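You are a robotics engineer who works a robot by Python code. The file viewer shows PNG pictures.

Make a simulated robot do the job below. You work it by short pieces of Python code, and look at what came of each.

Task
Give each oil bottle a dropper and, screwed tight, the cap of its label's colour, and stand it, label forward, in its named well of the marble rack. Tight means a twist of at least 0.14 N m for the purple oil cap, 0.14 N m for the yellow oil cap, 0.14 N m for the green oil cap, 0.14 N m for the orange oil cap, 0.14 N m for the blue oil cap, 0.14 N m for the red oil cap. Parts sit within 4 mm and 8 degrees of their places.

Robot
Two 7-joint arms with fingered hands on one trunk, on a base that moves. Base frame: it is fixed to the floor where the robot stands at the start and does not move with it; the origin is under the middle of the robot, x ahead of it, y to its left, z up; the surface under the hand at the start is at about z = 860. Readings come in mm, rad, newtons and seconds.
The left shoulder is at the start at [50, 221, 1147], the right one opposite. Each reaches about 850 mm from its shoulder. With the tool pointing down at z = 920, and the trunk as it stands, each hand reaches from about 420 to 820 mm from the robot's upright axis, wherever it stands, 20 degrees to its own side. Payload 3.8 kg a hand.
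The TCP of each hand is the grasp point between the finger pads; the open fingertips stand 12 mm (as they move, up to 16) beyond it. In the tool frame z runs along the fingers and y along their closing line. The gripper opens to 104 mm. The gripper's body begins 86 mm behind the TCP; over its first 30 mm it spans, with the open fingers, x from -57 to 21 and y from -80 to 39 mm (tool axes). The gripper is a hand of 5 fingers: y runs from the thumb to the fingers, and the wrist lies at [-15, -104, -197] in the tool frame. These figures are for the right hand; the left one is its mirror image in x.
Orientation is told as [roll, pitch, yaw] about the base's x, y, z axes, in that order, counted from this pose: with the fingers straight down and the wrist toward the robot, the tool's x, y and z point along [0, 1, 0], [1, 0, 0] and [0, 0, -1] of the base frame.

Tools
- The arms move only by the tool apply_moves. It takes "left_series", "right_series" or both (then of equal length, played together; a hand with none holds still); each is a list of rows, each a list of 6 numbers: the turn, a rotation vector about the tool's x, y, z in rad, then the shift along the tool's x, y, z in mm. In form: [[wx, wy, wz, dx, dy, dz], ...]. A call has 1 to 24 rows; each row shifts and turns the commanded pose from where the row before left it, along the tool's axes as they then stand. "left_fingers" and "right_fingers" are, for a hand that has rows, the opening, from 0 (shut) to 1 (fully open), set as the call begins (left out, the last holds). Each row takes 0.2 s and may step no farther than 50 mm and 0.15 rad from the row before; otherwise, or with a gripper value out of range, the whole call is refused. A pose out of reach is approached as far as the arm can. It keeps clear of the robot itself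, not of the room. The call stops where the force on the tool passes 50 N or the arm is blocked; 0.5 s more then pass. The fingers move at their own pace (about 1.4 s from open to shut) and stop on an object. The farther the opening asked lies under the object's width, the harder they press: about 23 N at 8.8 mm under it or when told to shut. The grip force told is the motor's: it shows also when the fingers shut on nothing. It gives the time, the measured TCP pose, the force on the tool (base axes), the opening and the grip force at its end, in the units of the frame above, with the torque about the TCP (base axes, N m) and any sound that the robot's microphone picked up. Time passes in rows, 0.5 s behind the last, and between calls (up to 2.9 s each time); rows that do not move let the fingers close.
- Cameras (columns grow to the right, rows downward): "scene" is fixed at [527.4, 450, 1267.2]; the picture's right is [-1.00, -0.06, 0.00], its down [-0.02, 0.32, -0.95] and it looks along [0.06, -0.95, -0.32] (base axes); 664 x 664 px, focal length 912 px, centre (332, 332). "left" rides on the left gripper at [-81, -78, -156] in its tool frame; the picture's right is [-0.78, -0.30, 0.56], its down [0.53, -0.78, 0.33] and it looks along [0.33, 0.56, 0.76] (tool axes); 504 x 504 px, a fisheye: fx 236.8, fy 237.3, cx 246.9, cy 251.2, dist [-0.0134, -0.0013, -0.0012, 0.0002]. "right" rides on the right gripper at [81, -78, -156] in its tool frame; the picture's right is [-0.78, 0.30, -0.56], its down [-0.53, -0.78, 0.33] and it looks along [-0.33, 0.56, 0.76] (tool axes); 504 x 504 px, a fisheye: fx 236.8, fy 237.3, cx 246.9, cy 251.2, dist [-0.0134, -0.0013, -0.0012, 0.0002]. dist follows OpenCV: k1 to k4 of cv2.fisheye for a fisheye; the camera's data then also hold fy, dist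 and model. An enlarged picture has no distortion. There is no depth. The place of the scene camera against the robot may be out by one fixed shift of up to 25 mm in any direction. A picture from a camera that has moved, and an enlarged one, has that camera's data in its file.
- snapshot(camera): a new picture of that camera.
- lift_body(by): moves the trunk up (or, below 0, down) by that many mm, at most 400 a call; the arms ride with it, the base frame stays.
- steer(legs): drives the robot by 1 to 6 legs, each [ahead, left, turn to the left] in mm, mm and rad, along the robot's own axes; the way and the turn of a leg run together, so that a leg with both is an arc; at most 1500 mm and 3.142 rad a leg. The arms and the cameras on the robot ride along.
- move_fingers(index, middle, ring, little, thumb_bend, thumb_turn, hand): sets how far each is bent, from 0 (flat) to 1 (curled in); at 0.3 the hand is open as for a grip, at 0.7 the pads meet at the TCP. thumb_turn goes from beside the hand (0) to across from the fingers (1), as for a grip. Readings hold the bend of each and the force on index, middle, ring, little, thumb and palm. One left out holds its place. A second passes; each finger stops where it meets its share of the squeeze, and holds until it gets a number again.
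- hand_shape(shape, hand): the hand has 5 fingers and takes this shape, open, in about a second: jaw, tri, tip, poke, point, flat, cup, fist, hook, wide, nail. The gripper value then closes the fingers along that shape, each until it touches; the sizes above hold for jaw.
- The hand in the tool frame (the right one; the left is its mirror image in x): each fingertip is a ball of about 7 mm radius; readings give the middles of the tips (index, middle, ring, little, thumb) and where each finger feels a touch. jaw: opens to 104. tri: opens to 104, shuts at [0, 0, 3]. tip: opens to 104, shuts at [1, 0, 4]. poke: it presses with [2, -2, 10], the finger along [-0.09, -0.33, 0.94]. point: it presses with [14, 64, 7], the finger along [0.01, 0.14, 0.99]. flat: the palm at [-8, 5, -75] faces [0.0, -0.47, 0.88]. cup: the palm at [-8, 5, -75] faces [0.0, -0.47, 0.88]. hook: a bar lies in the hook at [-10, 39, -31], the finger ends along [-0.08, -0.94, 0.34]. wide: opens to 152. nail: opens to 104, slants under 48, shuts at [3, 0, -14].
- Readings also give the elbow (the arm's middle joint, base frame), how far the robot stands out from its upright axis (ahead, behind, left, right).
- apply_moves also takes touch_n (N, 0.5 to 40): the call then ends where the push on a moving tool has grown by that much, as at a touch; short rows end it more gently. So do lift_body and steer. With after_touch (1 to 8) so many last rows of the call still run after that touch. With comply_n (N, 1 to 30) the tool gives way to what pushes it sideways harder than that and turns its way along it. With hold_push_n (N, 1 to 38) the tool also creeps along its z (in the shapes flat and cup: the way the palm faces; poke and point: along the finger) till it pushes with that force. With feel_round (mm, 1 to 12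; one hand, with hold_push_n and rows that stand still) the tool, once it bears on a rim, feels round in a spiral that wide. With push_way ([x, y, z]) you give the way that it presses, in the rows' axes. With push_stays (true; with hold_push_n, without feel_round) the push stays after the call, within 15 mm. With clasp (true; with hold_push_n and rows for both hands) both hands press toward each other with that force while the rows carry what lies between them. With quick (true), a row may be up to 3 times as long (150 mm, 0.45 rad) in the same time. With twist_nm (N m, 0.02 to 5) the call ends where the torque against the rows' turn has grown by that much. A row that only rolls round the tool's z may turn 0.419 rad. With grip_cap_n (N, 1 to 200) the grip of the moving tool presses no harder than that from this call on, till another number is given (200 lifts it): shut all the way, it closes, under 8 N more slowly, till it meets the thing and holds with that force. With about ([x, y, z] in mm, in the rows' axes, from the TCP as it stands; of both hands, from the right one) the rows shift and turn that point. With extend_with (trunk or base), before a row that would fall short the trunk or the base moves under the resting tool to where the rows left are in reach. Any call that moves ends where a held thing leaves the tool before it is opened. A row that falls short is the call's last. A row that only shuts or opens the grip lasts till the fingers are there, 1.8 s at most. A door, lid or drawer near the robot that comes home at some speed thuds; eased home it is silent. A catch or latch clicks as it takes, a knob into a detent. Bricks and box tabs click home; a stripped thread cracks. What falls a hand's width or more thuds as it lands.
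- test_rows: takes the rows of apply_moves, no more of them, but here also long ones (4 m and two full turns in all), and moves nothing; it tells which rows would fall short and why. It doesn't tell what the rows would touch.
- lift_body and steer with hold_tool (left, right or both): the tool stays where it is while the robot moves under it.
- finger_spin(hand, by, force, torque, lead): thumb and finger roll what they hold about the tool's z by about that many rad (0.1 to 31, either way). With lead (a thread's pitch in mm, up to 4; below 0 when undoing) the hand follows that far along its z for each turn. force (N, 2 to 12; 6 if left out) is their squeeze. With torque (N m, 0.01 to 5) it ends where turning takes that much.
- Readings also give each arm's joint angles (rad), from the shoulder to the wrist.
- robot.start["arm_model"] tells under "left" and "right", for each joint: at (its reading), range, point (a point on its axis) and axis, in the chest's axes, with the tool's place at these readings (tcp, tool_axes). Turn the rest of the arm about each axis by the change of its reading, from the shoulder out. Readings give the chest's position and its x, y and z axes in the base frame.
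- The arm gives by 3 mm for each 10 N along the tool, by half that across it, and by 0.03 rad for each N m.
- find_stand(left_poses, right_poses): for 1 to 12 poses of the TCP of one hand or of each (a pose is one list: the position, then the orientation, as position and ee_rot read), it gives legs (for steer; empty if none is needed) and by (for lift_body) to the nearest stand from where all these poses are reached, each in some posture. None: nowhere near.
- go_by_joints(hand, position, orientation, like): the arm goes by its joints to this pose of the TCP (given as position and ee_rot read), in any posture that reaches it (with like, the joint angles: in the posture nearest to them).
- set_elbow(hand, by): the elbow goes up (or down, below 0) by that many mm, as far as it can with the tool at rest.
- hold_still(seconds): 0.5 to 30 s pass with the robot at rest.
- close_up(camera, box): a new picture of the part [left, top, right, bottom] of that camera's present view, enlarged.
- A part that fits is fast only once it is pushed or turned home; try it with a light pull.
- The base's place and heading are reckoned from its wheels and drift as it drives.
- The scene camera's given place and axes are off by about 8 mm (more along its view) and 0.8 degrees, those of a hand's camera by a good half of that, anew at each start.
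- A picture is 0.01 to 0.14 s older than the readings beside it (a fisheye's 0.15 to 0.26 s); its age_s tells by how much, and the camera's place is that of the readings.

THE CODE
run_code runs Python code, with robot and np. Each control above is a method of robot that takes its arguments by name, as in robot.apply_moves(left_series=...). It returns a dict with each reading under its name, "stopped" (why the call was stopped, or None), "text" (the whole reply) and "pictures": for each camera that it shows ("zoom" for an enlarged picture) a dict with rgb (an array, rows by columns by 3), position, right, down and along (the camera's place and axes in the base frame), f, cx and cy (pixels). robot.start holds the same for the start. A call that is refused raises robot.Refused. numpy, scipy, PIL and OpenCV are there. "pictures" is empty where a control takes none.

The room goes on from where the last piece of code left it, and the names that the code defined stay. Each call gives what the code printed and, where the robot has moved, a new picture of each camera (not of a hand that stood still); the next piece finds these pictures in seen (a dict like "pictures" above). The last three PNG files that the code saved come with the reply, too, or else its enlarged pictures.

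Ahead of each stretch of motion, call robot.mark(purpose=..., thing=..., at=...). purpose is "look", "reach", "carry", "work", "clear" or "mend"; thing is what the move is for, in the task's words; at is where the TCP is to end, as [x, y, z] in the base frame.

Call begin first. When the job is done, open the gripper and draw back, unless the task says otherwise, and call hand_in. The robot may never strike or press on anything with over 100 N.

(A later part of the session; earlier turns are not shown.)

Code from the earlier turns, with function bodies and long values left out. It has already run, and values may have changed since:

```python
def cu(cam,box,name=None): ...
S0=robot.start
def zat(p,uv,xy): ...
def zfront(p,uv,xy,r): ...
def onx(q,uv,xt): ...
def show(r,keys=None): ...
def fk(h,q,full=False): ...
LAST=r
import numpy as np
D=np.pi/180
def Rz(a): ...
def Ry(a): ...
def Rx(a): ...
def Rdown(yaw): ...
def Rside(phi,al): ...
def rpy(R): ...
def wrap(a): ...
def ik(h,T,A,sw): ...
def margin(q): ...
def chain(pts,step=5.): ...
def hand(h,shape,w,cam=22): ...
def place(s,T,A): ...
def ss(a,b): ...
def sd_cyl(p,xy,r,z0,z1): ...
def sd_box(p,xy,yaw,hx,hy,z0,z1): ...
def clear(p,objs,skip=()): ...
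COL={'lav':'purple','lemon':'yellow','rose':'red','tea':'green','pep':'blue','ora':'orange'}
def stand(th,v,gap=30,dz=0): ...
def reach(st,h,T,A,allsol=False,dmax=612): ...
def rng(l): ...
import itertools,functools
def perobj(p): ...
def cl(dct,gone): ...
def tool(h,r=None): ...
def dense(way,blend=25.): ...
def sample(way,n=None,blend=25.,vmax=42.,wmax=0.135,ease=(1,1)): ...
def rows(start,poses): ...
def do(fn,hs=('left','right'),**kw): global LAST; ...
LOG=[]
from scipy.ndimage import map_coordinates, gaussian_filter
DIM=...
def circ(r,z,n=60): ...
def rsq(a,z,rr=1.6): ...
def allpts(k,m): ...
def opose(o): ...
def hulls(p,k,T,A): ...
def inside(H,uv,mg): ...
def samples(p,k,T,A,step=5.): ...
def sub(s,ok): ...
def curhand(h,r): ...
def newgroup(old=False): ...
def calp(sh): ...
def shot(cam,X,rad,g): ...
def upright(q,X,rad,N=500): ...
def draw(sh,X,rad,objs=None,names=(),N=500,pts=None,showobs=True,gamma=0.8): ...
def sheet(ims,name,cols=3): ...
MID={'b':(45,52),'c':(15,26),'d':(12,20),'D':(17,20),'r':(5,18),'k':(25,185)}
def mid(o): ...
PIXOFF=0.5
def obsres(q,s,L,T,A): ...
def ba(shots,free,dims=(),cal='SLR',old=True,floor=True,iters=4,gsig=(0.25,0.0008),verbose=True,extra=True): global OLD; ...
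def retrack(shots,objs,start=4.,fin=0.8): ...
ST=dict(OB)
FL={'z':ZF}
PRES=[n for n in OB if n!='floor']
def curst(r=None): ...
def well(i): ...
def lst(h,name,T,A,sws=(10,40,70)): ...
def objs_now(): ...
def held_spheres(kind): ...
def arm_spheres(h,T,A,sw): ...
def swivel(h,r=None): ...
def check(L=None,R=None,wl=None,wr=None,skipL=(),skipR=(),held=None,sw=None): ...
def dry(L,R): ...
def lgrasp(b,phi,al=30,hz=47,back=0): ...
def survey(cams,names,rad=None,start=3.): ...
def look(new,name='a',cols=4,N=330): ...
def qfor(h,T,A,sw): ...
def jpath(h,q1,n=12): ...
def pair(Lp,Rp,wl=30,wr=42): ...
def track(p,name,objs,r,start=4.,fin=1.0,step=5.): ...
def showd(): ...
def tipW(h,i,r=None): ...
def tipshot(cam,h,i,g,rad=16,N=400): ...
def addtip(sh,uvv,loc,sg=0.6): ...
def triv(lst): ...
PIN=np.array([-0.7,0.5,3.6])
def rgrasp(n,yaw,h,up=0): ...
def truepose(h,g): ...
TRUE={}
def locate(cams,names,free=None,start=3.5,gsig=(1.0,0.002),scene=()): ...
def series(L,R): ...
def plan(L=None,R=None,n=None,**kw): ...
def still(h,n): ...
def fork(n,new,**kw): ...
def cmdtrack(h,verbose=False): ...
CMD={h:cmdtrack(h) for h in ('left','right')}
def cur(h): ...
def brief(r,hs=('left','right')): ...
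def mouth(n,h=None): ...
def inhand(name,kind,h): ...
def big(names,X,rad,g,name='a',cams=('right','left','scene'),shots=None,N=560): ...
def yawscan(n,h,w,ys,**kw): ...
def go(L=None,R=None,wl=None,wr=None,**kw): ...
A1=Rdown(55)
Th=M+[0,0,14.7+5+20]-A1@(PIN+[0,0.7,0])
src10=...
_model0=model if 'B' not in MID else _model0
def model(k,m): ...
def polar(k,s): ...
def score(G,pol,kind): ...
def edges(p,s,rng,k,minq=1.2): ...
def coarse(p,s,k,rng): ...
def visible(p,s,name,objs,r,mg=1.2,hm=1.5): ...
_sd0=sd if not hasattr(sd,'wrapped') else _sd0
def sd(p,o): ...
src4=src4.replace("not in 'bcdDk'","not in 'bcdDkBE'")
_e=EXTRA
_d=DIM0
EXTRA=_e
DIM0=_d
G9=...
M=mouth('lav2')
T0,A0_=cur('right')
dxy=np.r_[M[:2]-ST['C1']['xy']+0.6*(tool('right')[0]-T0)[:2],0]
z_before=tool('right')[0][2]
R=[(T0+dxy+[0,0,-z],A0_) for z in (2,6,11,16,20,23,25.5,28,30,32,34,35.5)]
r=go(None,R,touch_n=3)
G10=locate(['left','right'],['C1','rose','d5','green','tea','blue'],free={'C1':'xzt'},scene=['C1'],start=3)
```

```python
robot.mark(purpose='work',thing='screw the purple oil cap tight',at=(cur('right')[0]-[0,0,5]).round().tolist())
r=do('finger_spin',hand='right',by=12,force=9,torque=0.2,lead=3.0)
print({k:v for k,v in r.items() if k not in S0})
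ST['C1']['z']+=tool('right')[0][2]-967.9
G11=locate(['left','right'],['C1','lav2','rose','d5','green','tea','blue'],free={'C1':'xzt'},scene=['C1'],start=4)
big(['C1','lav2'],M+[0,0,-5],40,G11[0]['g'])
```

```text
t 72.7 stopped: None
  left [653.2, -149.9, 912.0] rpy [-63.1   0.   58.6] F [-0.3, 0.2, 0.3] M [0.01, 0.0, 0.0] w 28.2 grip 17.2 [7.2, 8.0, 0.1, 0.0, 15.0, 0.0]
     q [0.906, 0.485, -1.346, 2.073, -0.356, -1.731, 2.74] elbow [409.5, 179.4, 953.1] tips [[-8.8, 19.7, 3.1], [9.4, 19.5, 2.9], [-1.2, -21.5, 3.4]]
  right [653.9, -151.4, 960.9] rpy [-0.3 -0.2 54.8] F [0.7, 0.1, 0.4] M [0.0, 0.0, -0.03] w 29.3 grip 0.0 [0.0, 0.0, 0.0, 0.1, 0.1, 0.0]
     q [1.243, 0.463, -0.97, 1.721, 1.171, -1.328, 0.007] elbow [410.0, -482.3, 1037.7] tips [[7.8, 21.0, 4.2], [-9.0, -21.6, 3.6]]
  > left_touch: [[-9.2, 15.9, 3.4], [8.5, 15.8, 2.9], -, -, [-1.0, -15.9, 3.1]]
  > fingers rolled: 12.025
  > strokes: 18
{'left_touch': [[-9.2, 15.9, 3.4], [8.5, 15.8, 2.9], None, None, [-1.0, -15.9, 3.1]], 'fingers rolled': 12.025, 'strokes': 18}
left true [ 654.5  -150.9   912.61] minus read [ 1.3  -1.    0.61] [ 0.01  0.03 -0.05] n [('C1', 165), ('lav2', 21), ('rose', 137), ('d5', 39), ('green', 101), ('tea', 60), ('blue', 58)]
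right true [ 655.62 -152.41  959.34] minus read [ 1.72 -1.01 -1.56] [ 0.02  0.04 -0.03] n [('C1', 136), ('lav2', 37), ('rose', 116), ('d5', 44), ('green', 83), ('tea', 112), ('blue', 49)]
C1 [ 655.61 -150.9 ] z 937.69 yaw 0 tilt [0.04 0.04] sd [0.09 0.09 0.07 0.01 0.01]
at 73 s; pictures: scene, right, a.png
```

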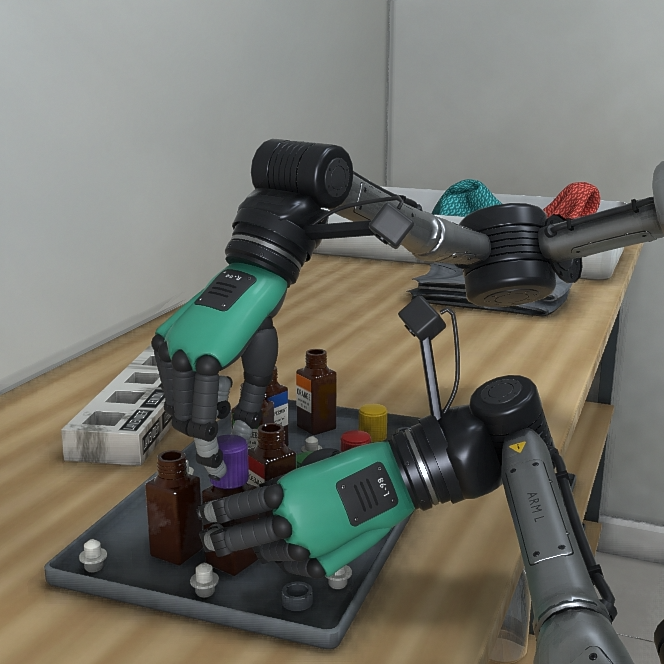

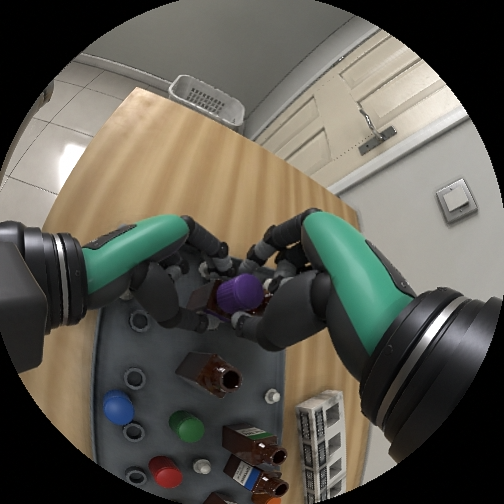

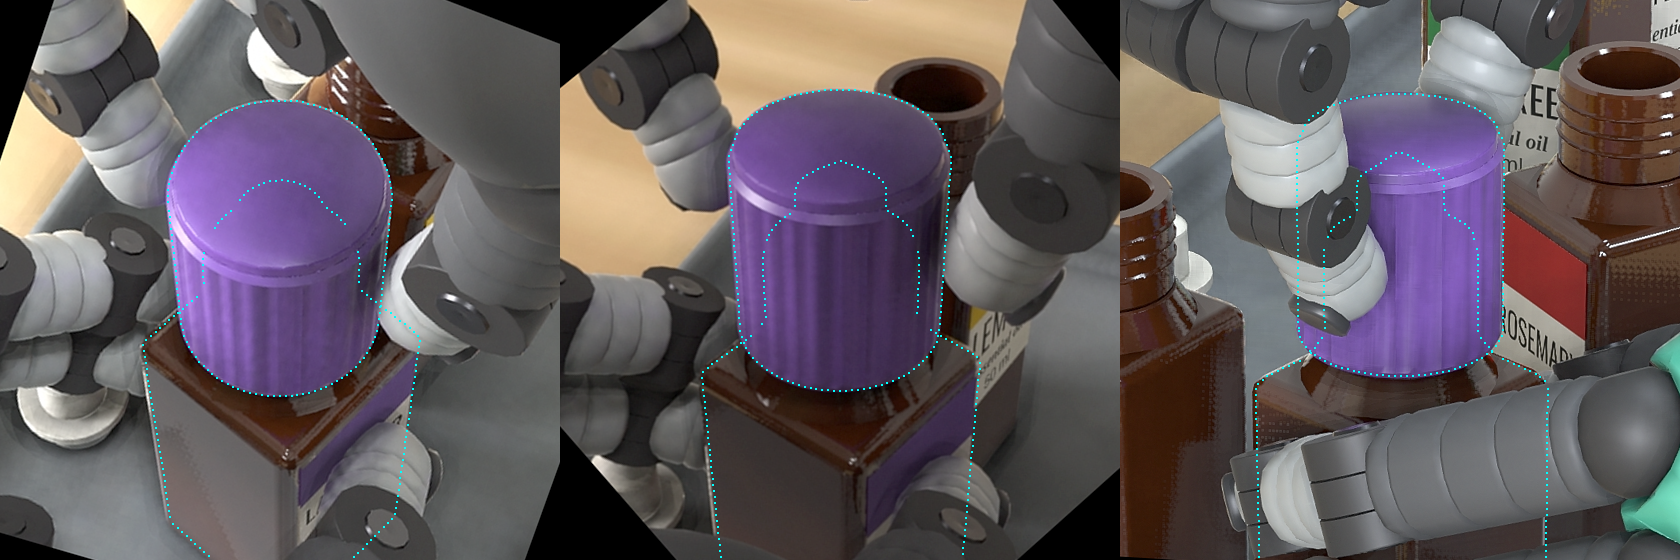

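```python
r=do('finger_spin',hand='right',by=5,force=9,torque=0.2,lead=3.0)
G11=locate(['left','right'],['C1','lav2','rose','d5','green','tea','blue'],free={'C1':'xzt'},scene=['C1'],start=3)
big(['C1','lav2'],M+[0,0,-5],40,G11[0]['g'])
```

```text
t 97.3 stopped: the twist at the wrist rose to the torque asked for
  left [653.2, -149.9, 912.2] rpy [-63.1  -0.1  58.6] F [0.7, 0.0, 0.1] M [0.05, -0.02, 0.01] w 27.6 grip 17.3 [7.2, 7.1, 0.0, 0.0, 14.0, 0.1]
     q [0.906, 0.485, -1.347, 2.073, -0.356, -1.731, 2.74] elbow [409.5, 179.4, 953.1] tips [[-9.0, 19.8, 4.0], [9.0, 21.2, 2.9], [-1.2, -21.5, 3.4]]
  right [655.7, -152.3, 960.2] rpy [ 0.5 -0.6  2.5] F [-0.4, -0.1, 0.4] M [0.0, -0.01, 0.0] w 34.1 grip 0.1 [0.1, 0.0, 0.0, 0.0, 0.0, 0.1]
     q [1.236, 0.346, -1.052, 1.852, 0.6, -1.679, 1.019] elbow [418.4, -451.8, 1032.0] tips [[-0.6, 23.9, 4.1], [0.1, -25.1, 3.3]]
  > left_mean force: [-0.09, 0.17, 0.71]
  > left_touch: [[-9.2, 15.8, 4.3], [9.6, 15.5, 3.1], -, -, [-0.5, -16.2, 2.9]]
  > right_mean force: [0.08, 0.18, 0.12]
  > fingers rolled: 1.518
  > strokes: 4
left true [ 654.43 -150.85  912.82] minus read [ 1.23 -0.95  0.62] [ 0.03  0.02 -0.04] n [('C1', 68), ('lav2', 18), ('rose', 146), ('d5', 39), ('green', 101), ('tea', 60), ('blue', 58)]
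right true [ 655.35 -153.87  958.94] minus read [-0.35 -1.57 -1.26] [ 0.06 -0.02  0.11] n [('C1', 143), ('lav2', 60), ('rose', 61), ('green', 88), ('tea', 38), ('blue', 86)]
C1 [ 656.06 -150.63] z 937.63 yaw 0 tilt [-0.68  0.14] sd [0.09 0.07 0.08 0.01 0.01]
at 97 s; pictures: scene, right, a.png
```

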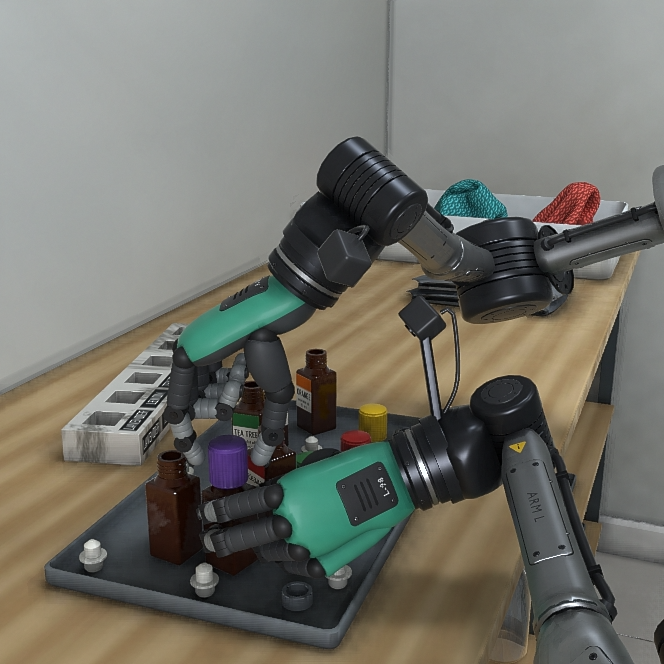

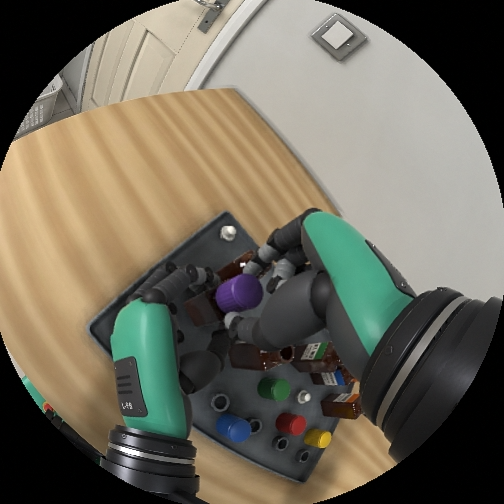

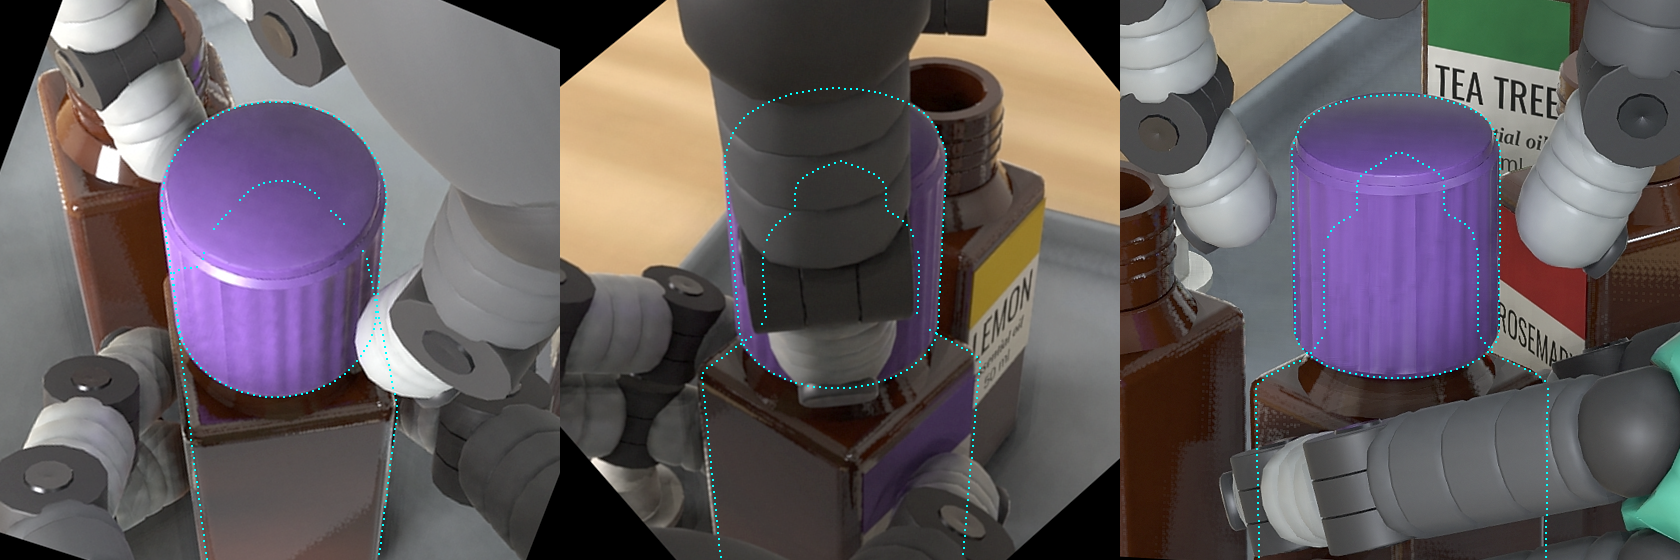

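```python
print([ (r['t'],r['robot x, y, heading'],r['chest position']) for _,_,r in LOG[-4:]])
for y in (55,40,25,10,2.5,-10): print(y,pair(tool('left'),(tool('right')[0],Rdown(y)),30,34))
def scenecheck(names):
    g=newgroup();out=[]
    for n in names:
        sh=shot('scene',mid(ST[n]) if n!='rack' else np.array([*well(2),885]),MID[ST[n]['k']][1] if n!='rack' else 80,g);sh['main']=n;retrack([sh],PRES,3,0.6)
        if n not in sh['obs']: continue
        o=ST[n];keep=o['xy'].copy();ba([sh],{n:'x'},cal='',old=False,floor=False,gsig=None,verbose=False,extra=False)
        out.append((n,(o['xy']-keep).round(2).tolist()));o['xy'][:]=keep
    print(out)
scenecheck(['lemon','d1','d3','d4','ora','yellow','rack'])
z=cu('scene',[270,130,520,380],'a')
```

```text
[(34.3, [135.7, -126.4, -0.081], [147.8, -128.1, 1151.9]), (36.7, [135.7, -126.4, -0.081], [147.9, -129.1, 1153.3]), (72.7, [135.7, -126.4, -0.081], [148.2, -129.0, 1153.4]), (97.3, [135.7, -126.4, -0.081], [148.1, -128.9, 1153.4])]
55 (21, array([ -81.,  -78., -156.,   22.]), array([  81.,  -78., -156.,   22.]))
40 (23, array([ -0., -35., -25.,  10.]), array([  0., -24.,   3.,   7.]))
25 (21, array([ -0., -36., -29.,  10.]), array([  0., -24.,   3.,   7.]))
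10 (20, array([ -81.,  -78., -156.,   22.]), array([ -15.,  -70., -150.,   45.]))
2.5 (16, array([ -81.,  -78., -156.,   22.]), array([ -15.,  -70., -150.,   45.]))
-10 (15, array([ -81.,  -78., -156.,   22.]), array([ -15.,  -70., -150.,   45.]))
[('lemon', [0.08, -0.25]), ('d1', [-0.09, 0.07]), ('d3', [-0.04, 0.09]), ('d4', [-0.11, 0.29]), ('ora', [0.04, -0.5]), ('yellow', [-0.03, -0.38]), ('rack', [0.04, -0.08])]
at 97 s; pictures: a.png
```

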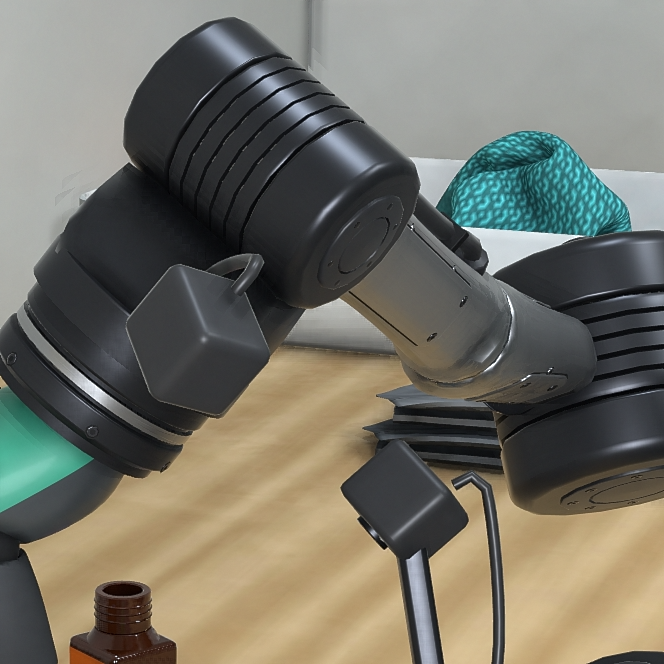

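```python
CMD['right']=tool('right')
OFF=np.array([0.9,-0.9,0.])
PIN=np.array([-0.4,0.8,3.6])
Tc,Ac=rgrasp('C1',52,19);Tc=Tc-OFF;print(Tc)
_,R=plan(R=[(Tc,Ac)]);check(None,R,wr=39,skipR=['C1','lav2'])
robot.mark(purpose='reach',thing='purple oil cap, to check it and carry the lavender oil bottle',at=Tc.round().tolist())
r=go(None,R,wr=39)
G12=locate(['right'],['C1','rose','d5','green','tea','blue'])
T,A=TRUE['right'][:2];print('cap in tool',(np.array([*ST['C1']['xy'],ST['C1']['z']+19])-T)@A)
big(['C1'],M+[0,0,5],32,G12[0]['g'])
```

```text
[ 654.36 -150.11  960.23]
right sw 62 clear [(8, 'lemon'), (9, 'lemon'), (12, 'lemon'), (15, 'lemon'), (18, 'lemon'), (21, 'lemon'), (25, 'lemon'), (27, 'lemon'), (28, 'lemon'), (29, 'lemon')] 
   joint margin [0.35, 0.4, 0.46, 0.53, 0.58, 0.63, 0.66, 0.68, 0.69, 0.69]
hand-hand [15, 18, 19, 19, 20, 21, 22, 20, 20, 20]
t 99.6 stopped: None
  right [654.4, -149.8, 961.8] rpy [-0.2 -0.2 52. ] F [-0.5, 0.0, 0.3] M [0.02, -0.03, -0.01] w 37.7 grip 0.1 [0.0, 0.0, 0.0, 0.0, 0.0, 0.0]
     q [1.22, 0.449, -0.953, 1.74, 1.117, -1.347, 0.066] elbow [408.4, -480.8, 1035.3] tips [[-0.3, 26.0, 4.0], [-1.2, -26.8, 2.3]]
  > left_touch: [[-8.7, 16.0, 3.4], [9.5, 16.3, 3.2], -, -, [-1.6, -15.2, 2.8]]
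    right read-aim [0.04 0.31 1.57] aim [ 654.36 -150.11  960.23]
right true [ 656.36 -150.39  961.97] minus read [ 1.96 -0.59  0.17] [ 0.03  0.14 -0.45] n [('C1', 143), ('rose', 122), ('d5', 44), ('green', 84), ('tea', 108), ('blue', 49)]
cap in tool [ 0.08 -0.39  5.33]
at 100 s; pictures: scene, right, a.png
```

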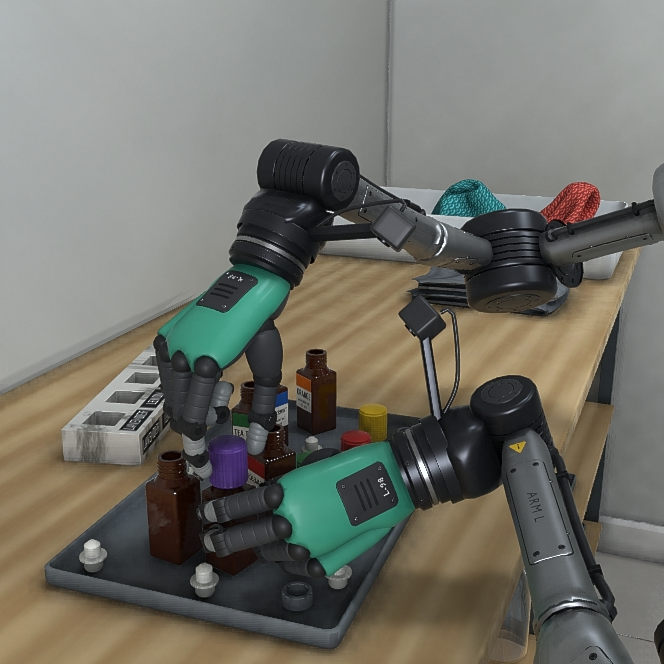

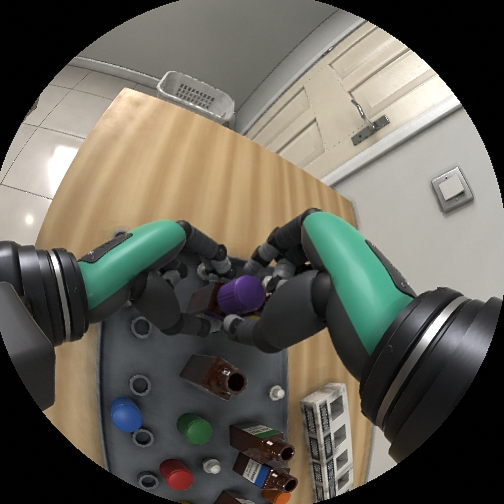

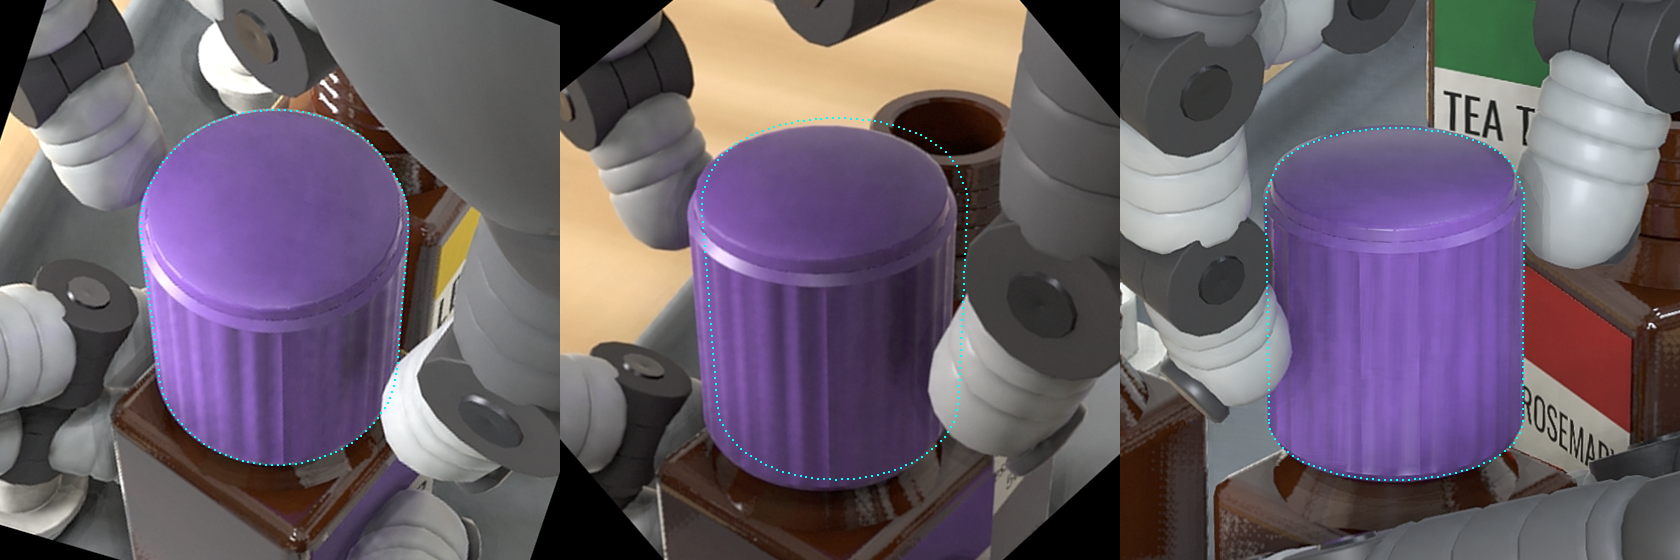

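```python
r=go(None,still('right',1),wr=0,grip_cap_n=24)
def twist_rows(angles):
    T,A=cur('right');c=T+A@[PIN[0],PIN[1],0];out=[]
    for a in angles: A2=A@Rz(a);out.append((c-A2@[PIN[0],PIN[1],0],A2))
    return out
robot.mark(purpose='work',thing='check that the purple oil cap is tight',at=cur('right')[0].round().tolist())
r=go(None,twist_rows(np.arange(1,19)*0.025),twist_nm=0.17);print(r['left_wrist_torque'],r['left_force'])
big([],M+[0,0,0],36,newgroup())
```

```text
t 100.7 stopped: None
  right [654.6, -150.1, 959.7] rpy [-0.1 -0.2 52. ] F [0.4, 0.8, -1.2] M [-0.02, -0.02, -0.01] w 23.3 grip 22.8 [16.2, 0.0, 0.0, 0.0, 15.8, 0.0]
     q [1.22, 0.449, -0.953, 1.738, 1.117, -1.346, 0.065] elbow [408.4, -480.8, 1035.3] tips [[0.4, 17.4, 3.7], [0.7, -19.7, 3.0]]
  > left_mean force: [0.0, 0.29, 0.47]
  > left_touch: [[-9.1, 15.9, 3.8], [9.1, 16.5, 3.8], -, -, [0.2, -14.8, 3.0]]
  > right_mean force: [0.25, 0.32, 0.13]
  > right_touch: [[0.9, 12.5, 4.4], -, -, -, [0.1, -14.2, 2.7]]
    right read-aim [ 0.24  0.01 -0.53] aim [ 654.36 -150.11  960.23]
t 103.8 stopped: stopped in row 10 (right hand): the torque grew by the amount asked; the commanded pose is now the measured one
  right [653.7, -148.9, 959.8] rpy [ 0.1 -0.3 39.2] F [1.1, 0.1, -0.2] M [0.02, -0.02, 0.15] w 19.0 grip 22.9 [22.7, 0.0, 0.1, 0.0, 22.4, 0.1]
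     q [1.229, 0.456, -0.99, 1.806, 0.972, -1.375, 0.349] elbow [410.0, -476.7, 1034.7] tips [[1.3, 16.4, 4.0], [-0.8, -19.4, 2.7]]
  > left_touch: [[-9.0, 16.2, 2.9], [9.3, 17.0, 3.1], -, -, [0.8, -15.3, 2.3]]
  > right_touch: [[1.1, 13.4, 4.0], -, -, -, [0.4, -15.8, 3.3]]
  > stopped in row 10 (right hand): the torque grew by the amount asked; the commanded pose is now the measured one
    right read-aim [-0.59  1.03 -0.43] aim [ 654.29 -149.93  960.23]
[-0.01, 0.01, -0.2] [-1.8, -0.1, 1.8]
at 104 s; pictures: scene, right, a.png
```

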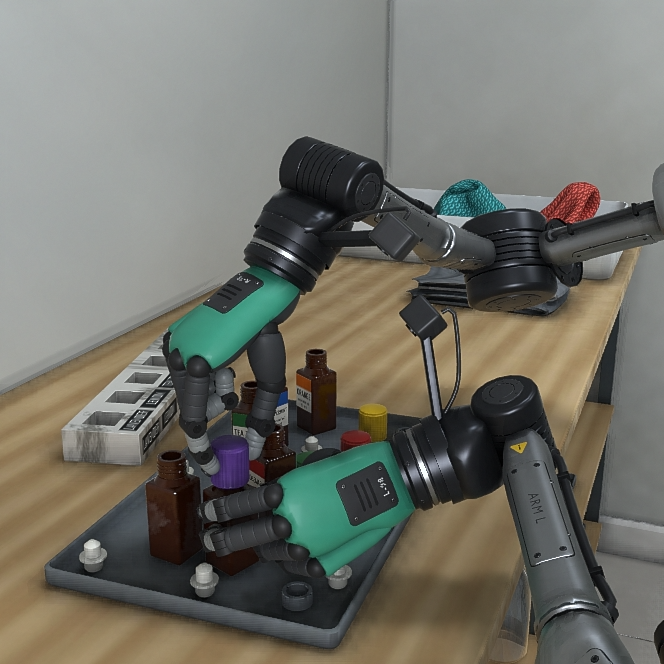

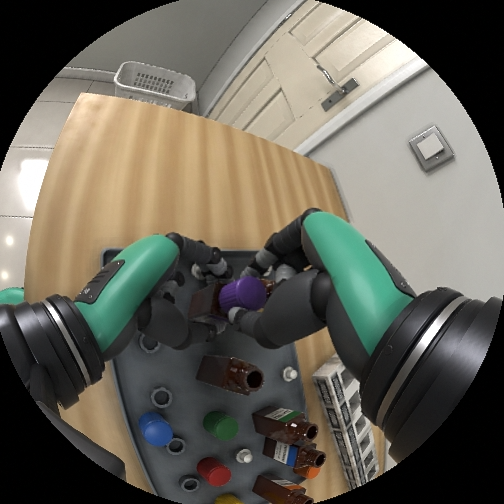

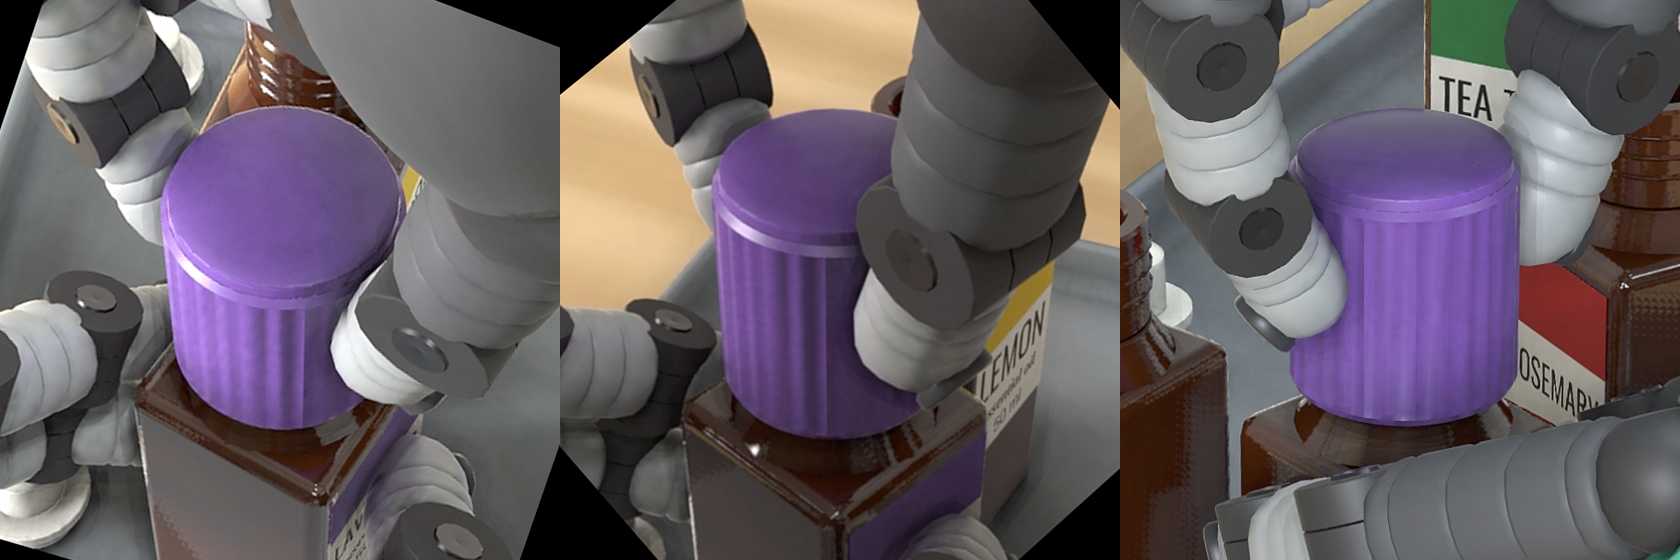

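```python
def meantorque(n=6):
    global LAST
    rs=[robot.hold_still(seconds=0.5) for _ in range(n)];LAST=rs[-1]
    for h in('right','left'): print(h,np.array([r[h+'_wrist_torque'][2] for r in rs]),'mean M',np.mean([r[h+'_wrist_torque'] for r in rs],0).round(3),'F',np.mean([r[h+'_force'] for r in rs],0))
s=robot.snapshot(camera='right');print(s.keys())
meantorque(4)
```

```text
dict_keys(['stopped', 'text', 'taken', 'pictures'])
right [0.18 0.28 0.22 0.25] mean M [ 0.03 -0.03  0.23] F [ 0.85 -0.47  0.45]
left [-0.18 -0.25 -0.24 -0.21] mean M [-0.    0.01 -0.22] F [-0.93  0.55  1.12]
at 106 s; pictures: scene
```

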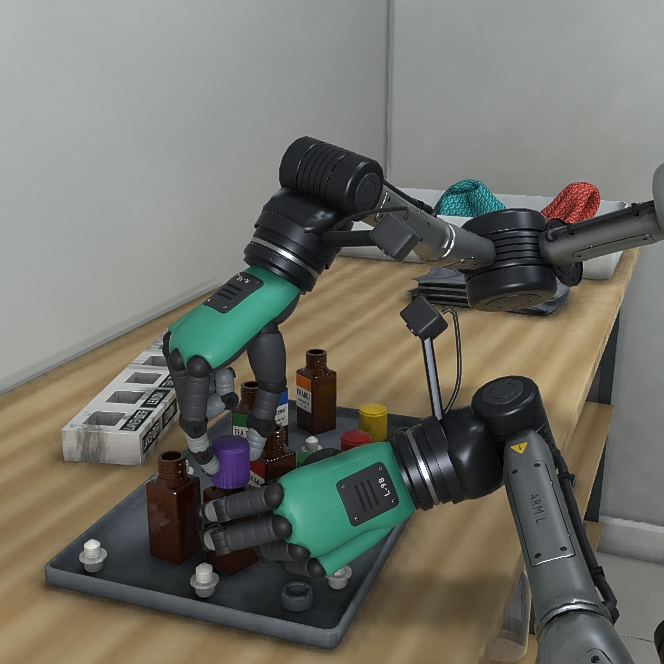

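```python
CMD['right']=tool('right')
REM=['lemon','rose','tea','pep','ora']
OO={n:ST[n] for n in PRES if n not in('lav2','C1')}
def perobj(p): return {n:float(sd(p,o).min()) for n,o in OO.items()}
def jm(h,T,A,sws=(40,60,80,100)):
    ms=[margin(q) for sw in sws for a,q in [arm_spheres(h,T,A,sw)] if q is not None];return max(ms) if ms else -1
RP={};LP={}
for n,o in OO.items():
    if o['k'] in 'dc':
        for y in range(-80,131,10):
            T,A=rgrasp(n,y,19.2 if o['k']=='d' else 20);m=jm('right',T,A)
            if m>0.15:
                p=place(hand('right','tip',26 if o['k']=='d' else 40),T,A);RP[n,y]=(perobj(p),p,m)
for b in REM:
    for f in (-30,-120):
        T,A=lgrasp(b,f,27,46);m=jm('left',T,A);phi=round(np.degrees(np.arctan2(A[1,2],A[0,2])))
        if m>0.1:
            p=np.vstack([place(hand('left','tri',46),T-A[:,2]*k,A) for k in(0,20,40)]);LP[b,phi]=(perobj(p),place(hand('left','tri',30),T,A),m)
            print(b,phi,round(m,2),sorted([(round(c),n) for n,c in LP[b,phi][0].items() if c<14 and n!=b]))
HH={(l,r_):ss(LP[l][1],RP[r_][1]) for l in LP for r_ in RP if r_[0][0]=='d' or r_[0]==COL[l[0]]}
def best(n,gone,l):
    c=[(round(min(cl(RP[k][0],gone|{n})[0],HH[l,k]-5 if l else 99,16)),round(RP[k][2],2),k[1]) for k in RP if k[0]==n]
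    return max(c)
@functools.lru_cache(None)
def search(gone):
    gone=set(gone);rem=[b for b in REM if b not in gone]
    if not rem: return (99,0,[])
    opts=[]
    for l in LP:
        b=l[0]
        if b not in rem: continue
        for d in ['d1','d3','d4','d5','d6']:
            if d in gone: continue
            c1=best(d,gone,None);c1h=best(d,gone,l);c2=cl({k:v+(4 if k[0]=='r' and k!='rose' else 0) for k,v in LP[l][0].items()},gone|{d,b})[0];c3=best(COL[b],gone|{d},l)
            m=min(c1[0],c2,c3[0])
            if m<5: continue
            s=search(frozenset(gone|{d,b,COL[b]}))
            opts.append((min(m,s[0]),s[1]+c1[0]+min(c2,16)+c3[0],[(l,d,c1,c1h,round(c2),c3)]+s[2]))
    opts.sort(key=lambda o:(-round(o[0]),-o[1]))
    if len(rem)==5:
        for o in opts[:6]:
            print(round(o[0]),round(o[1]))
            for x in o[2]: print('    ',x)
    return opts[0] if opts else (-99,0,[])
_=search(frozenset())
```

```text
lemon -26 0.41 [(-1, 'd3'), (13, 'rose')]
lemon -116 0.91 [(6, 'd1')]
rose -49 0.42 [(10, 'd4'), (11, 'r2')]
rose -139 0.78 [(-22, 'lemon')]
tea -107 0.89 [(-17, 'lemon'), (-8, 'rose'), (12, 'd5')]
pep -39 0.26 [(-22, 'tea'), (-2, 'd6'), (0, 'green'), (4, 'ora'), (8, 'red')]
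pep -129 0.55 [(-18, 'lemon'), (-11, 'tea'), (8, 'rose'), (12, 'd5')]
ora -51 0.23 [(-2, 'pep'), (-2, 'red'), (4, 'yellow'), (12, 'd6')]
ora -141 0.39 [(-19, 'tea'), (-18, 'pep'), (3, 'rose'), (6, 'lemon'), (11, 'orange')]
-99 91
     (('lemon', -116), 'd1', (16, 0.59, 70), (-12, 0.7, 30), 25, (13, 0.17, -70))
     (('rose', -139), 'd3', (16, 0.83, 50), (-28, 0.31, -40), 40, (14, 0.59, 80))
-99 87
     (('rose', -49), 'd4', (14, 0.24, -30), (-25, 0.33, -20), 15, (13, 0.59, 120))
     (('lemon', -116), 'd1', (16, 0.59, 70), (-12, 0.7, 30), 25, (13, 0.17, -70))
-99 84
     (('rose', -49), 'd1', (16, 0.59, 70), (16, 0.59, 70), 10, (13, 0.59, 120))
     (('lemon', -116), 'd5', (16, 0.91, 70), (16, 0.91, 70), 25, (13, 0.17, -70))
-99 84
     (('rose', -49), 'd5', (16, 0.91, 70), (16, 0.91, 70), 10, (13, 0.59, 120))
     (('lemon', -116), 'd1', (16, 0.59, 70), (-12, 0.7, 30), 25, (13, 0.17, -70))
-99 83
     (('lemon', -26), 'd3', (11, 0.77, 80), (-18, 0.17, -60), 13, (13, 0.17, -70))
     (('rose', -139), 'd1', (16, 0.7, 40), (5, 0.32, 90), 40, (14, 0.59, 80))
-99 81
     (('lemon', -116), 'd5', (16, 0.91, 70), (16, 0.91, 70), 6, (13, 0.17, -70))
     (('rose', -139), 'd1', (16, 0.7, 40), (5, 0.32, 90), 31, (14, 0.59, 80))
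at 106 s; pictures: none, as the robot has not moved
```

```python
@functools.lru_cache(None)
def search(gone):
    gone=set(gone);rem=[b for b in REM if b not in gone]
    if not rem: return (99,0,[])
    opts=[]
    for l in LP:
        b=l[0]
        if b not in rem: continue
        for d in ['d1','d3','d4','d5','d6']:
            if d in gone: continue
            c1=best(d,gone,None);c2=cl({k:v+(4 if k[0]=='r' and k!='rose' else 0) for k,v in LP[l][0].items()},gone|{d,b,COL[b]})[0];c3=best(COL[b],gone|{d},None)
            m=min(c1[0],c2,c3[0])
            if m<3: continue
            s=search(frozenset(gone|{d,b,COL[b]}))
            opts.append((min(m,s[0]),s[1]+c1[0]+min(c2,16)+c3[0],[(l,d,c1,round(c2),c3,'held:',best(d,gone,l),best(COL[b],gone|{d},l))]+s[2]))
    opts.sort(key=lambda o:(-round(o[0]),-o[1]))
    if len(rem)==5:
        for o in opts[:5]:
            print(round(o[0]),round(o[1]))
            for x in o[2]: print('    ',x)
    return opts[0] if opts else (-99,0,[])
_=search(frozenset())
for n,gone in [('yellow',set()),('red',set()),('red',{'yellow'}),('green',{'rose','red'}),('blue',{'green','red'}),('d3',set()),('d4',set()),('d6',{'tea','green','red'}),('d6',{'tea','pep','green','red'})]:
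    print(n,gone,[(k[1],round(cl(RP[k][0],gone|{n})[0]),cl(RP[k][0],gone|{n})[1][:3],round(RP[k][2],1)) for k in RP if k[0]==n])
```

```text
13 231
     (('lemon', -116), 'd1', (16, 0.59, 70), 25, (13, 0.17, -70), 'held:', (-12, 0.7, 30), (13, 0.17, -70))
     (('rose', -139), 'd3', (16, 0.83, 50), 40, (14, 0.59, 80), 'held:', (-28, 0.31, -40), (14, 0.59, 80))
     (('tea', -107), 'd5', (16, 0.91, 70), 27, (16, 0.6, 110), 'held:', (-11, 0.87, 20), (-15, 0.41, -30))
     (('pep', -129), 'd4', (14, 0.24, -30), 21, (14, 0.2, -20), 'held:', (14, 0.24, -30), (14, 0.2, -20))
     (('ora', -51), 'd6', (16, 0.62, 60), 31, (16, 0.98, 50), 'held:', (-13, 0.75, 90), (16, 0.98, 50))
13 229
     (('rose', -49), 'd4', (14, 0.24, -30), 15, (13, 0.59, 120), 'held:', (-25, 0.33, -20), (13, 0.59, 120))
     (('lemon', -116), 'd1', (16, 0.59, 70), 25, (13, 0.17, -70), 'held:', (-12, 0.7, 30), (13, 0.17, -70))
     (('tea', -107), 'd5', (16, 0.91, 70), 27, (16, 0.6, 110), 'held:', (-11, 0.87, 20), (-15, 0.41, -30))
     (('pep', -129), 'd3', (16, 0.83, 50), 21, (14, 0.2, -20), 'held:', (-48, 0.17, -60), (14, 0.2, -20))
     (('ora', -51), 'd6', (16, 0.62, 60), 31, (16, 0.98, 50), 'held:', (-13, 0.75, 90), (16, 0.98, 50))
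11 223
     (('lemon', -26), 'd3', (11, 0.77, 80), 13, (13, 0.17, -70), 'held:', (-18, 0.17, -60), (13, 0.17, -70))
     (('rose', -139), 'd1', (16, 0.7, 40), 40, (14, 0.59, 80), 'held:', (5, 0.32, 90), (14, 0.59, 80))
     (('tea', -107), 'd5', (16, 0.91, 70), 27, (16, 0.6, 110), 'held:', (-11, 0.87, 20), (-15, 0.41, -30))
     (('pep', -129), 'd4', (14, 0.24, -30), 21, (14, 0.2, -20), 'held:', (14, 0.24, -30), (14, 0.2, -20))
     (('ora', -51), 'd6', (16, 0.62, 60), 31, (16, 0.98, 50), 'held:', (-13, 0.75, 90), (16, 0.98, 50))
10 224
     (('rose', -49), 'd1', (16, 0.59, 70), 10, (13, 0.59, 120), 'held:', (16, 0.59, 70), (13, 0.59, 120))
     (('lemon', -116), 'd4', (14, 0.24, -30), 25, (13, 0.17, -70), 'held:', (14, 0.24, -30), (13, 0.17, -70))
     (('tea', -107), 'd5', (16, 0.91, 70), 27, (16, 0.6, 110), 'held:', (-11, 0.87, 20), (-15, 0.41, -30))
     (('pep', -129), 'd3', (16, 0.83, 50), 21, (14, 0.2, -20), 'held:', (-48, 0.17, -60), (14, 0.2, -20))
     (('ora', -51), 'd6', (16, 0.62, 60), 31, (16, 0.98, 50), 'held:', (-13, 0.75, 90), (16, 0.98, 50))
10 224
     (('rose', -49), 'd5', (16, 0.91, 70), 10, (13, 0.59, 120), 'held:', (16, 0.91, 70), (13, 0.59, 120))
     (('lemon', -116), 'd1', (16, 0.59, 70), 25, (13, 0.17, -70), 'held:', (-12, 0.7, 30), (13, 0.17, -70))
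     (('tea', -107), 'd3', (16, 0.83, 50), 27, (16, 0.6, 110), 'held:', (-29, 0.65, 100), (-15, 0.41, -30))
     (('pep', -129), 'd4', (14, 0.24, -30), 21, (14, 0.2, -20), 'held:', (14, 0.24, -30), (14, 0.2, -20))
     (('ora', -51), 'd6', (16, 0.62, 60), 31, (16, 0.98, 50), 'held:', (-13, 0.75, 90), (16, 0.98, 50))
yellow set() [(-70, 13, 'r6', 0.2), (-60, 10, 'r6', 0.3), (-50, 6, 'ora', 0.2), (-40, -2, 'ora', 0.2), (10, 1, 'ora', 0.2), (20, -5, 'ora', 0.2), (30, -3, 'ora', 0.3), (40, -8, 'ora', 0.3), (50, -10, 'ora', 0.4), (60, -7, 'ora', 0.5), (70, -5, 'ora', 0.5), (80, -5, 'ora', 0.6), (90, -1, 'ora', 0.7), (100, 3, 'ora', 0.6), (110, 6, 'ora', 0.6), (120, 9, 'r6', 0.6), (130, 6, 'r6', 0.5)]
red set() [(-60, 11, 'r4', 0.2), (-50, 12, 'd6', 0.3), (-40, 7, 'd6', 0.3), (-30, 2, 'd6', 0.2), (-20, 0, 'd6', 0.2), (-10, 0, 'd6', 0.2), (0, 3, 'd6', 0.2), (10, 4, 'r5', 0.2), (20, 4, 'r5', 0.2), (30, 4, 'r5', 0.3), (40, 4, 'r5', 0.3), (50, 5, 'gre', 0.4), (60, 6, 'gre', 0.4), (70, 9, 'gre', 0.5), (80, 13, 'yel', 0.6), (90, 12, 'r4', 0.7), (100, 11, 'r4', 0.7), (110, 11, 'r4', 0.6), (120, 13, 'r4', 0.6), (130, 13, 'd6', 0.6)]
red {'yellow'} [(-60, 11, 'r4', 0.2), (-50, 12, 'd6', 0.3), (-40, 7, 'd6', 0.3), (-30, 2, 'd6', 0.2), (-20, 0, 'd6', 0.2), (-10, 0, 'd6', 0.2), (0, 3, 'd6', 0.2), (10, 4, 'r5', 0.2), (20, 4, 'r5', 0.2), (30, 4, 'r5', 0.3), (40, 4, 'r5', 0.3), (50, 5, 'gre', 0.4), (60, 6, 'gre', 0.4), (70, 9, 'gre', 0.5), (80, 14, 'r4', 0.6), (90, 12, 'r4', 0.7), (100, 11, 'r4', 0.7), (110, 11, 'r4', 0.6), (120, 13, 'r4', 0.6), (130, 13, 'd6', 0.6)]
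green {'rose', 'red'} [(-60, 8, 'tea', 0.2), (-50, 4, 'tea', 0.2), (-40, 1, 'tea', 0.3), (-30, -1, 'tea', 0.4), (-20, 3, 'tea', 0.4), (-10, 10, 'tea', 0.3), (0, 9, 'tea', 0.3), (10, 6, 'tea', 0.3), (20, 1, 'tea', 0.4), (30, -2, 'tea', 0.4), (40, -4, 'tea', 0.4), (50, -1, 'tea', 0.5), (60, 3, 'tea', 0.6), (70, 5, 'tea', 0.6), (80, 6, 'tea', 0.7), (90, 8, 'tea', 0.8), (100, 12, 'tea', 0.7), (110, 17, 'tea', 0.6), (120, 12, 'tea', 0.6), (130, 8, 'tea', 0.6)]
blue {'green', 'red'} [(-40, 8, 'r4', 0.2), (-30, 11, 'r4', 0.2), (-20, 14, 'r3', 0.2), (-10, 10, 'r3', 0.2), (30, 4, 'r3', 0.2), (40, 4, 'r3', 0.2), (50, 4, 'r3', 0.3), (60, 5, 'r3', 0.3), (70, 7, 'r3', 0.4), (80, 6, 'r4', 0.5), (90, 4, 'r4', 0.5), (100, 4, 'r4', 0.6), (110, 4, 'r4', 0.7), (120, 4, 'r4', 0.6), (130, 5, 'r4', 0.6)]
d3 set() [(-60, -6, 'lem', 0.2), (-50, -2, 'lem', 0.2), (-40, 1, 'lem', 0.3), (-30, 1, 'lem', 0.4), (-20, 0, 'lem', 0.5), (-10, -4, 'lem', 0.6), (0, -7, 'lem', 0.7), (10, -11, 'lem', 0.7), (20, -9, 'lem', 0.8), (30, -7, 'lem', 0.8), (40, -4, 'lem', 0.8), (50, -4, 'lem', 0.8), (60, -1, 'lem', 0.8), (70, 5, 'lem', 0.8), (80, 11, 'lem', 0.8), (90, 10, 'lem', 0.7), (100, 5, 'lem', 0.7), (110, 0, 'lem', 0.6), (120, -4, 'lem', 0.5), (130, -7, 'lem', 0.4)]
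d4 set() [(-40, 11, 'r2', 0.2), (-30, 14, 'r2', 0.2), (-20, 11, 'r1', 0.3), (-10, 9, 'r1', 0.4), (0, 7, 'r1', 0.5), (10, 5, 'r1', 0.4), (20, 4, 'r1', 0.4), (30, 4, 'r1', 0.4), (40, 4, 'r1', 0.4), (50, 5, 'r1', 0.5), (60, 7, 'r1', 0.5), (70, 10, 'r1', 0.6), (80, 10, 'r2', 0.7), (90, 8, 'r2', 0.7), (100, 7, 'r2', 0.8), (110, 6, 'r2', 0.8), (120, 7, 'r2', 0.7), (130, 8, 'r2', 0.6)]
d6 {'green', 'tea', 'red'} [(-70, 2, 'pep', 0.2), (-60, -4, 'pep', 0.2), (-50, -11, 'pep', 0.3), (-40, -11, 'pep', 0.4), (-30, -10, 'pep', 0.4), (-20, -7, 'pep', 0.3), (-10, -4, 'pep', 0.3), (0, -10, 'pep', 0.3), (10, -10, 'pep', 0.3), (20, -9, 'pep', 0.4), (30, -12, 'pep', 0.4), (40, -14, 'pep', 0.5), (50, -11, 'pep', 0.5), (60, -10, 'pep', 0.6), (70, -8, 'pep', 0.7), (80, -7, 'pep', 0.8), (90, -5, 'pep', 0.7), (100, -1, 'pep', 0.6), (110, 3, 'pep', 0.6), (120, -2, 'pep', 0.6), (130, -9, 'pep', 0.5)]
d6 {'pep', 'green', 'tea', 'red'} [(-70, 12, 'ora', 0.2), (-60, 13, 'ora', 0.2), (-50, 8, 'ora', 0.3), (-40, 7, 'ora', 0.4), (-30, 2, 'ora', 0.4), (-20, -1, 'ora', 0.3), (-10, 2, 'ora', 0.3), (0, 6, 'ora', 0.3), (10, 8, 'ora', 0.3), (20, 8, 'ora', 0.4), (30, 11, 'ora', 0.4), (40, 15, 'ora', 0.5), (50, 20, 'ora', 0.5), (60, 19, 'ora', 0.6), (70, 13, 'ora', 0.7), (80, 8, 'ora', 0.8), (90, 5, 'ora', 0.7), (100, 6, 'ora', 0.6), (110, 9, 'ora', 0.6), (120, 15, 'ora', 0.6), (130, 21, 'ora', 0.5)]
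at 106 s; pictures: none, as the robot has not moved
```

```python
def wellpose(i,label,hgt):
    """tool pose that brings the held bottle (label normal now `label`) over well i with its foot hgt above the rack's top"""
    T,A=cur('right');y0=np.degrees(rpy(A)[2]);d=wrap((ST['rack']['yaw']+180-label)*D)/D
    A1=Rdown(y0+d);z=T[2]-FL['z']+ST['rack']['z']+DIM['k_h']+hgt
    return np.r_[well(i),z]-A1@[PIN[0],PIN[1],0]-OFF,A1,y0+d
OFF=np.array([1.2,-0.7,0])
PRES.remove('C1');PRES.remove('lav2')
Tw,Aw,yw=wellpose(1,-129,7);print(Tw,yw)
T0,A0_=cur('right');TL,AL=cur('left')
Tl,Al=lgrasp('lemon',-116,27,46,back=150);Tl=Tl+[0,0,5];print(Tl)
L,R=plan(L=[(TL-AL[:,2]*45+[0,0,10],AL),(TL-AL[:,2]*60+[10,70,65],Rside(-50,27)),(Tl,Al)],R=[(T0+[0,0,100],A0_),(np.r_[Tw[:2],T0[2]+100],Aw),(Tw,Aw)],blend=30,vmax=32)
L=still('left',2)+L;R=still('right',2)+R
def heldb(T,A): return place(np.array([[0,0,z,20.] for z in range(40,80,6)]+[[a,b,88,7] for a in(-10,10) for b in(-10,10)]),T,A)
print(len(L));check(L,R,wl=52,sw={'left':60,'right':62});print('bottle',[(round(c[0]),c[1]) for c in [clear(heldb(*p),objs_now(),['floor']) for p in R]]);dry(L,R)
```

```text
[ 816.82 -359.73  994.98] -16.606162028341174
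[763.23 -40.38 985.53]
18
left sw 60 clear [(8, 'd3'), (8, 'd3'), (13, 'd4'), (20, 'd4'), (45, 'd4'), (77, 'floor'), (93, 'floor'), (101, 'floor'), (103, 'floor'), (104, 'floor'), (102, 'floor'), (99, 'floor'), (97, 'floor'), (95, 'floor'), (93, 'floor'), (91, 'floor'), (90, 'floor'), (90, 'floor')] 
   joint margin [0.29, 0.29, 0.26, 0.22, 0.19, 0.07, -0.02, -0.02, 0.07, 0.18, 0.32, 0.47, 0.65, 0.85, 0.85, 0.75, 0.71, 0.7]
right sw 62 clear [(26, 'lemon'), (26, 'lemon'), (29, 'lemon'), (42, 'lemon'), (68, 'lemon'), (95, 'lemon'), (100, 'lemon'), (102, 'lemon'), (112, 'lemon'), (123, 'tea'), (123, 'tea'), (129, 'tea'), (140, 'tea'), (154, 'rack'), (127, 'rack'), (105, 'rack'), (95, 'rack'), (91, 'rack')] 
   joint margin [0.64, 0.64, 0.62, 0.59, 0.54, 0.49, 0.47, 0.47, 0.46, 0.46, 0.46, 0.46, 0.46, 0.48, 0.52, 0.54, 0.56, 0.56]
hand-hand [23, 23, 27, 37, 52, 75, 105, 139, 166, 193, 220, 244, 256, 264, 251, 236, 230, 228]
bottle [(12, 'd3'), (12, 'd3'), (12, 'd3'), (15, 'lemon'), (15, 'lemon'), (18, 'lemon'), (18, 'lemon'), (19, 'lemon'), (40, 'lemon'), (67, 'lemon'), (72, 'tea'), (74, 'rack'), (70, 'rack'), (68, 'rack'), (41, 'rack'), (19, 'rack'), (9, 'rack'), (5, 'rack')]
['left hand would fall short: row 7, 8 (row 7: joint 4 at its end (1 is at the shoulder); short by 9.0 mm and 0.035 rad; another posture of the arm reaches the last pose; with extend_with the robot looks for a place from which the rows are in reach)']
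at 106 s; pictures: scene
```

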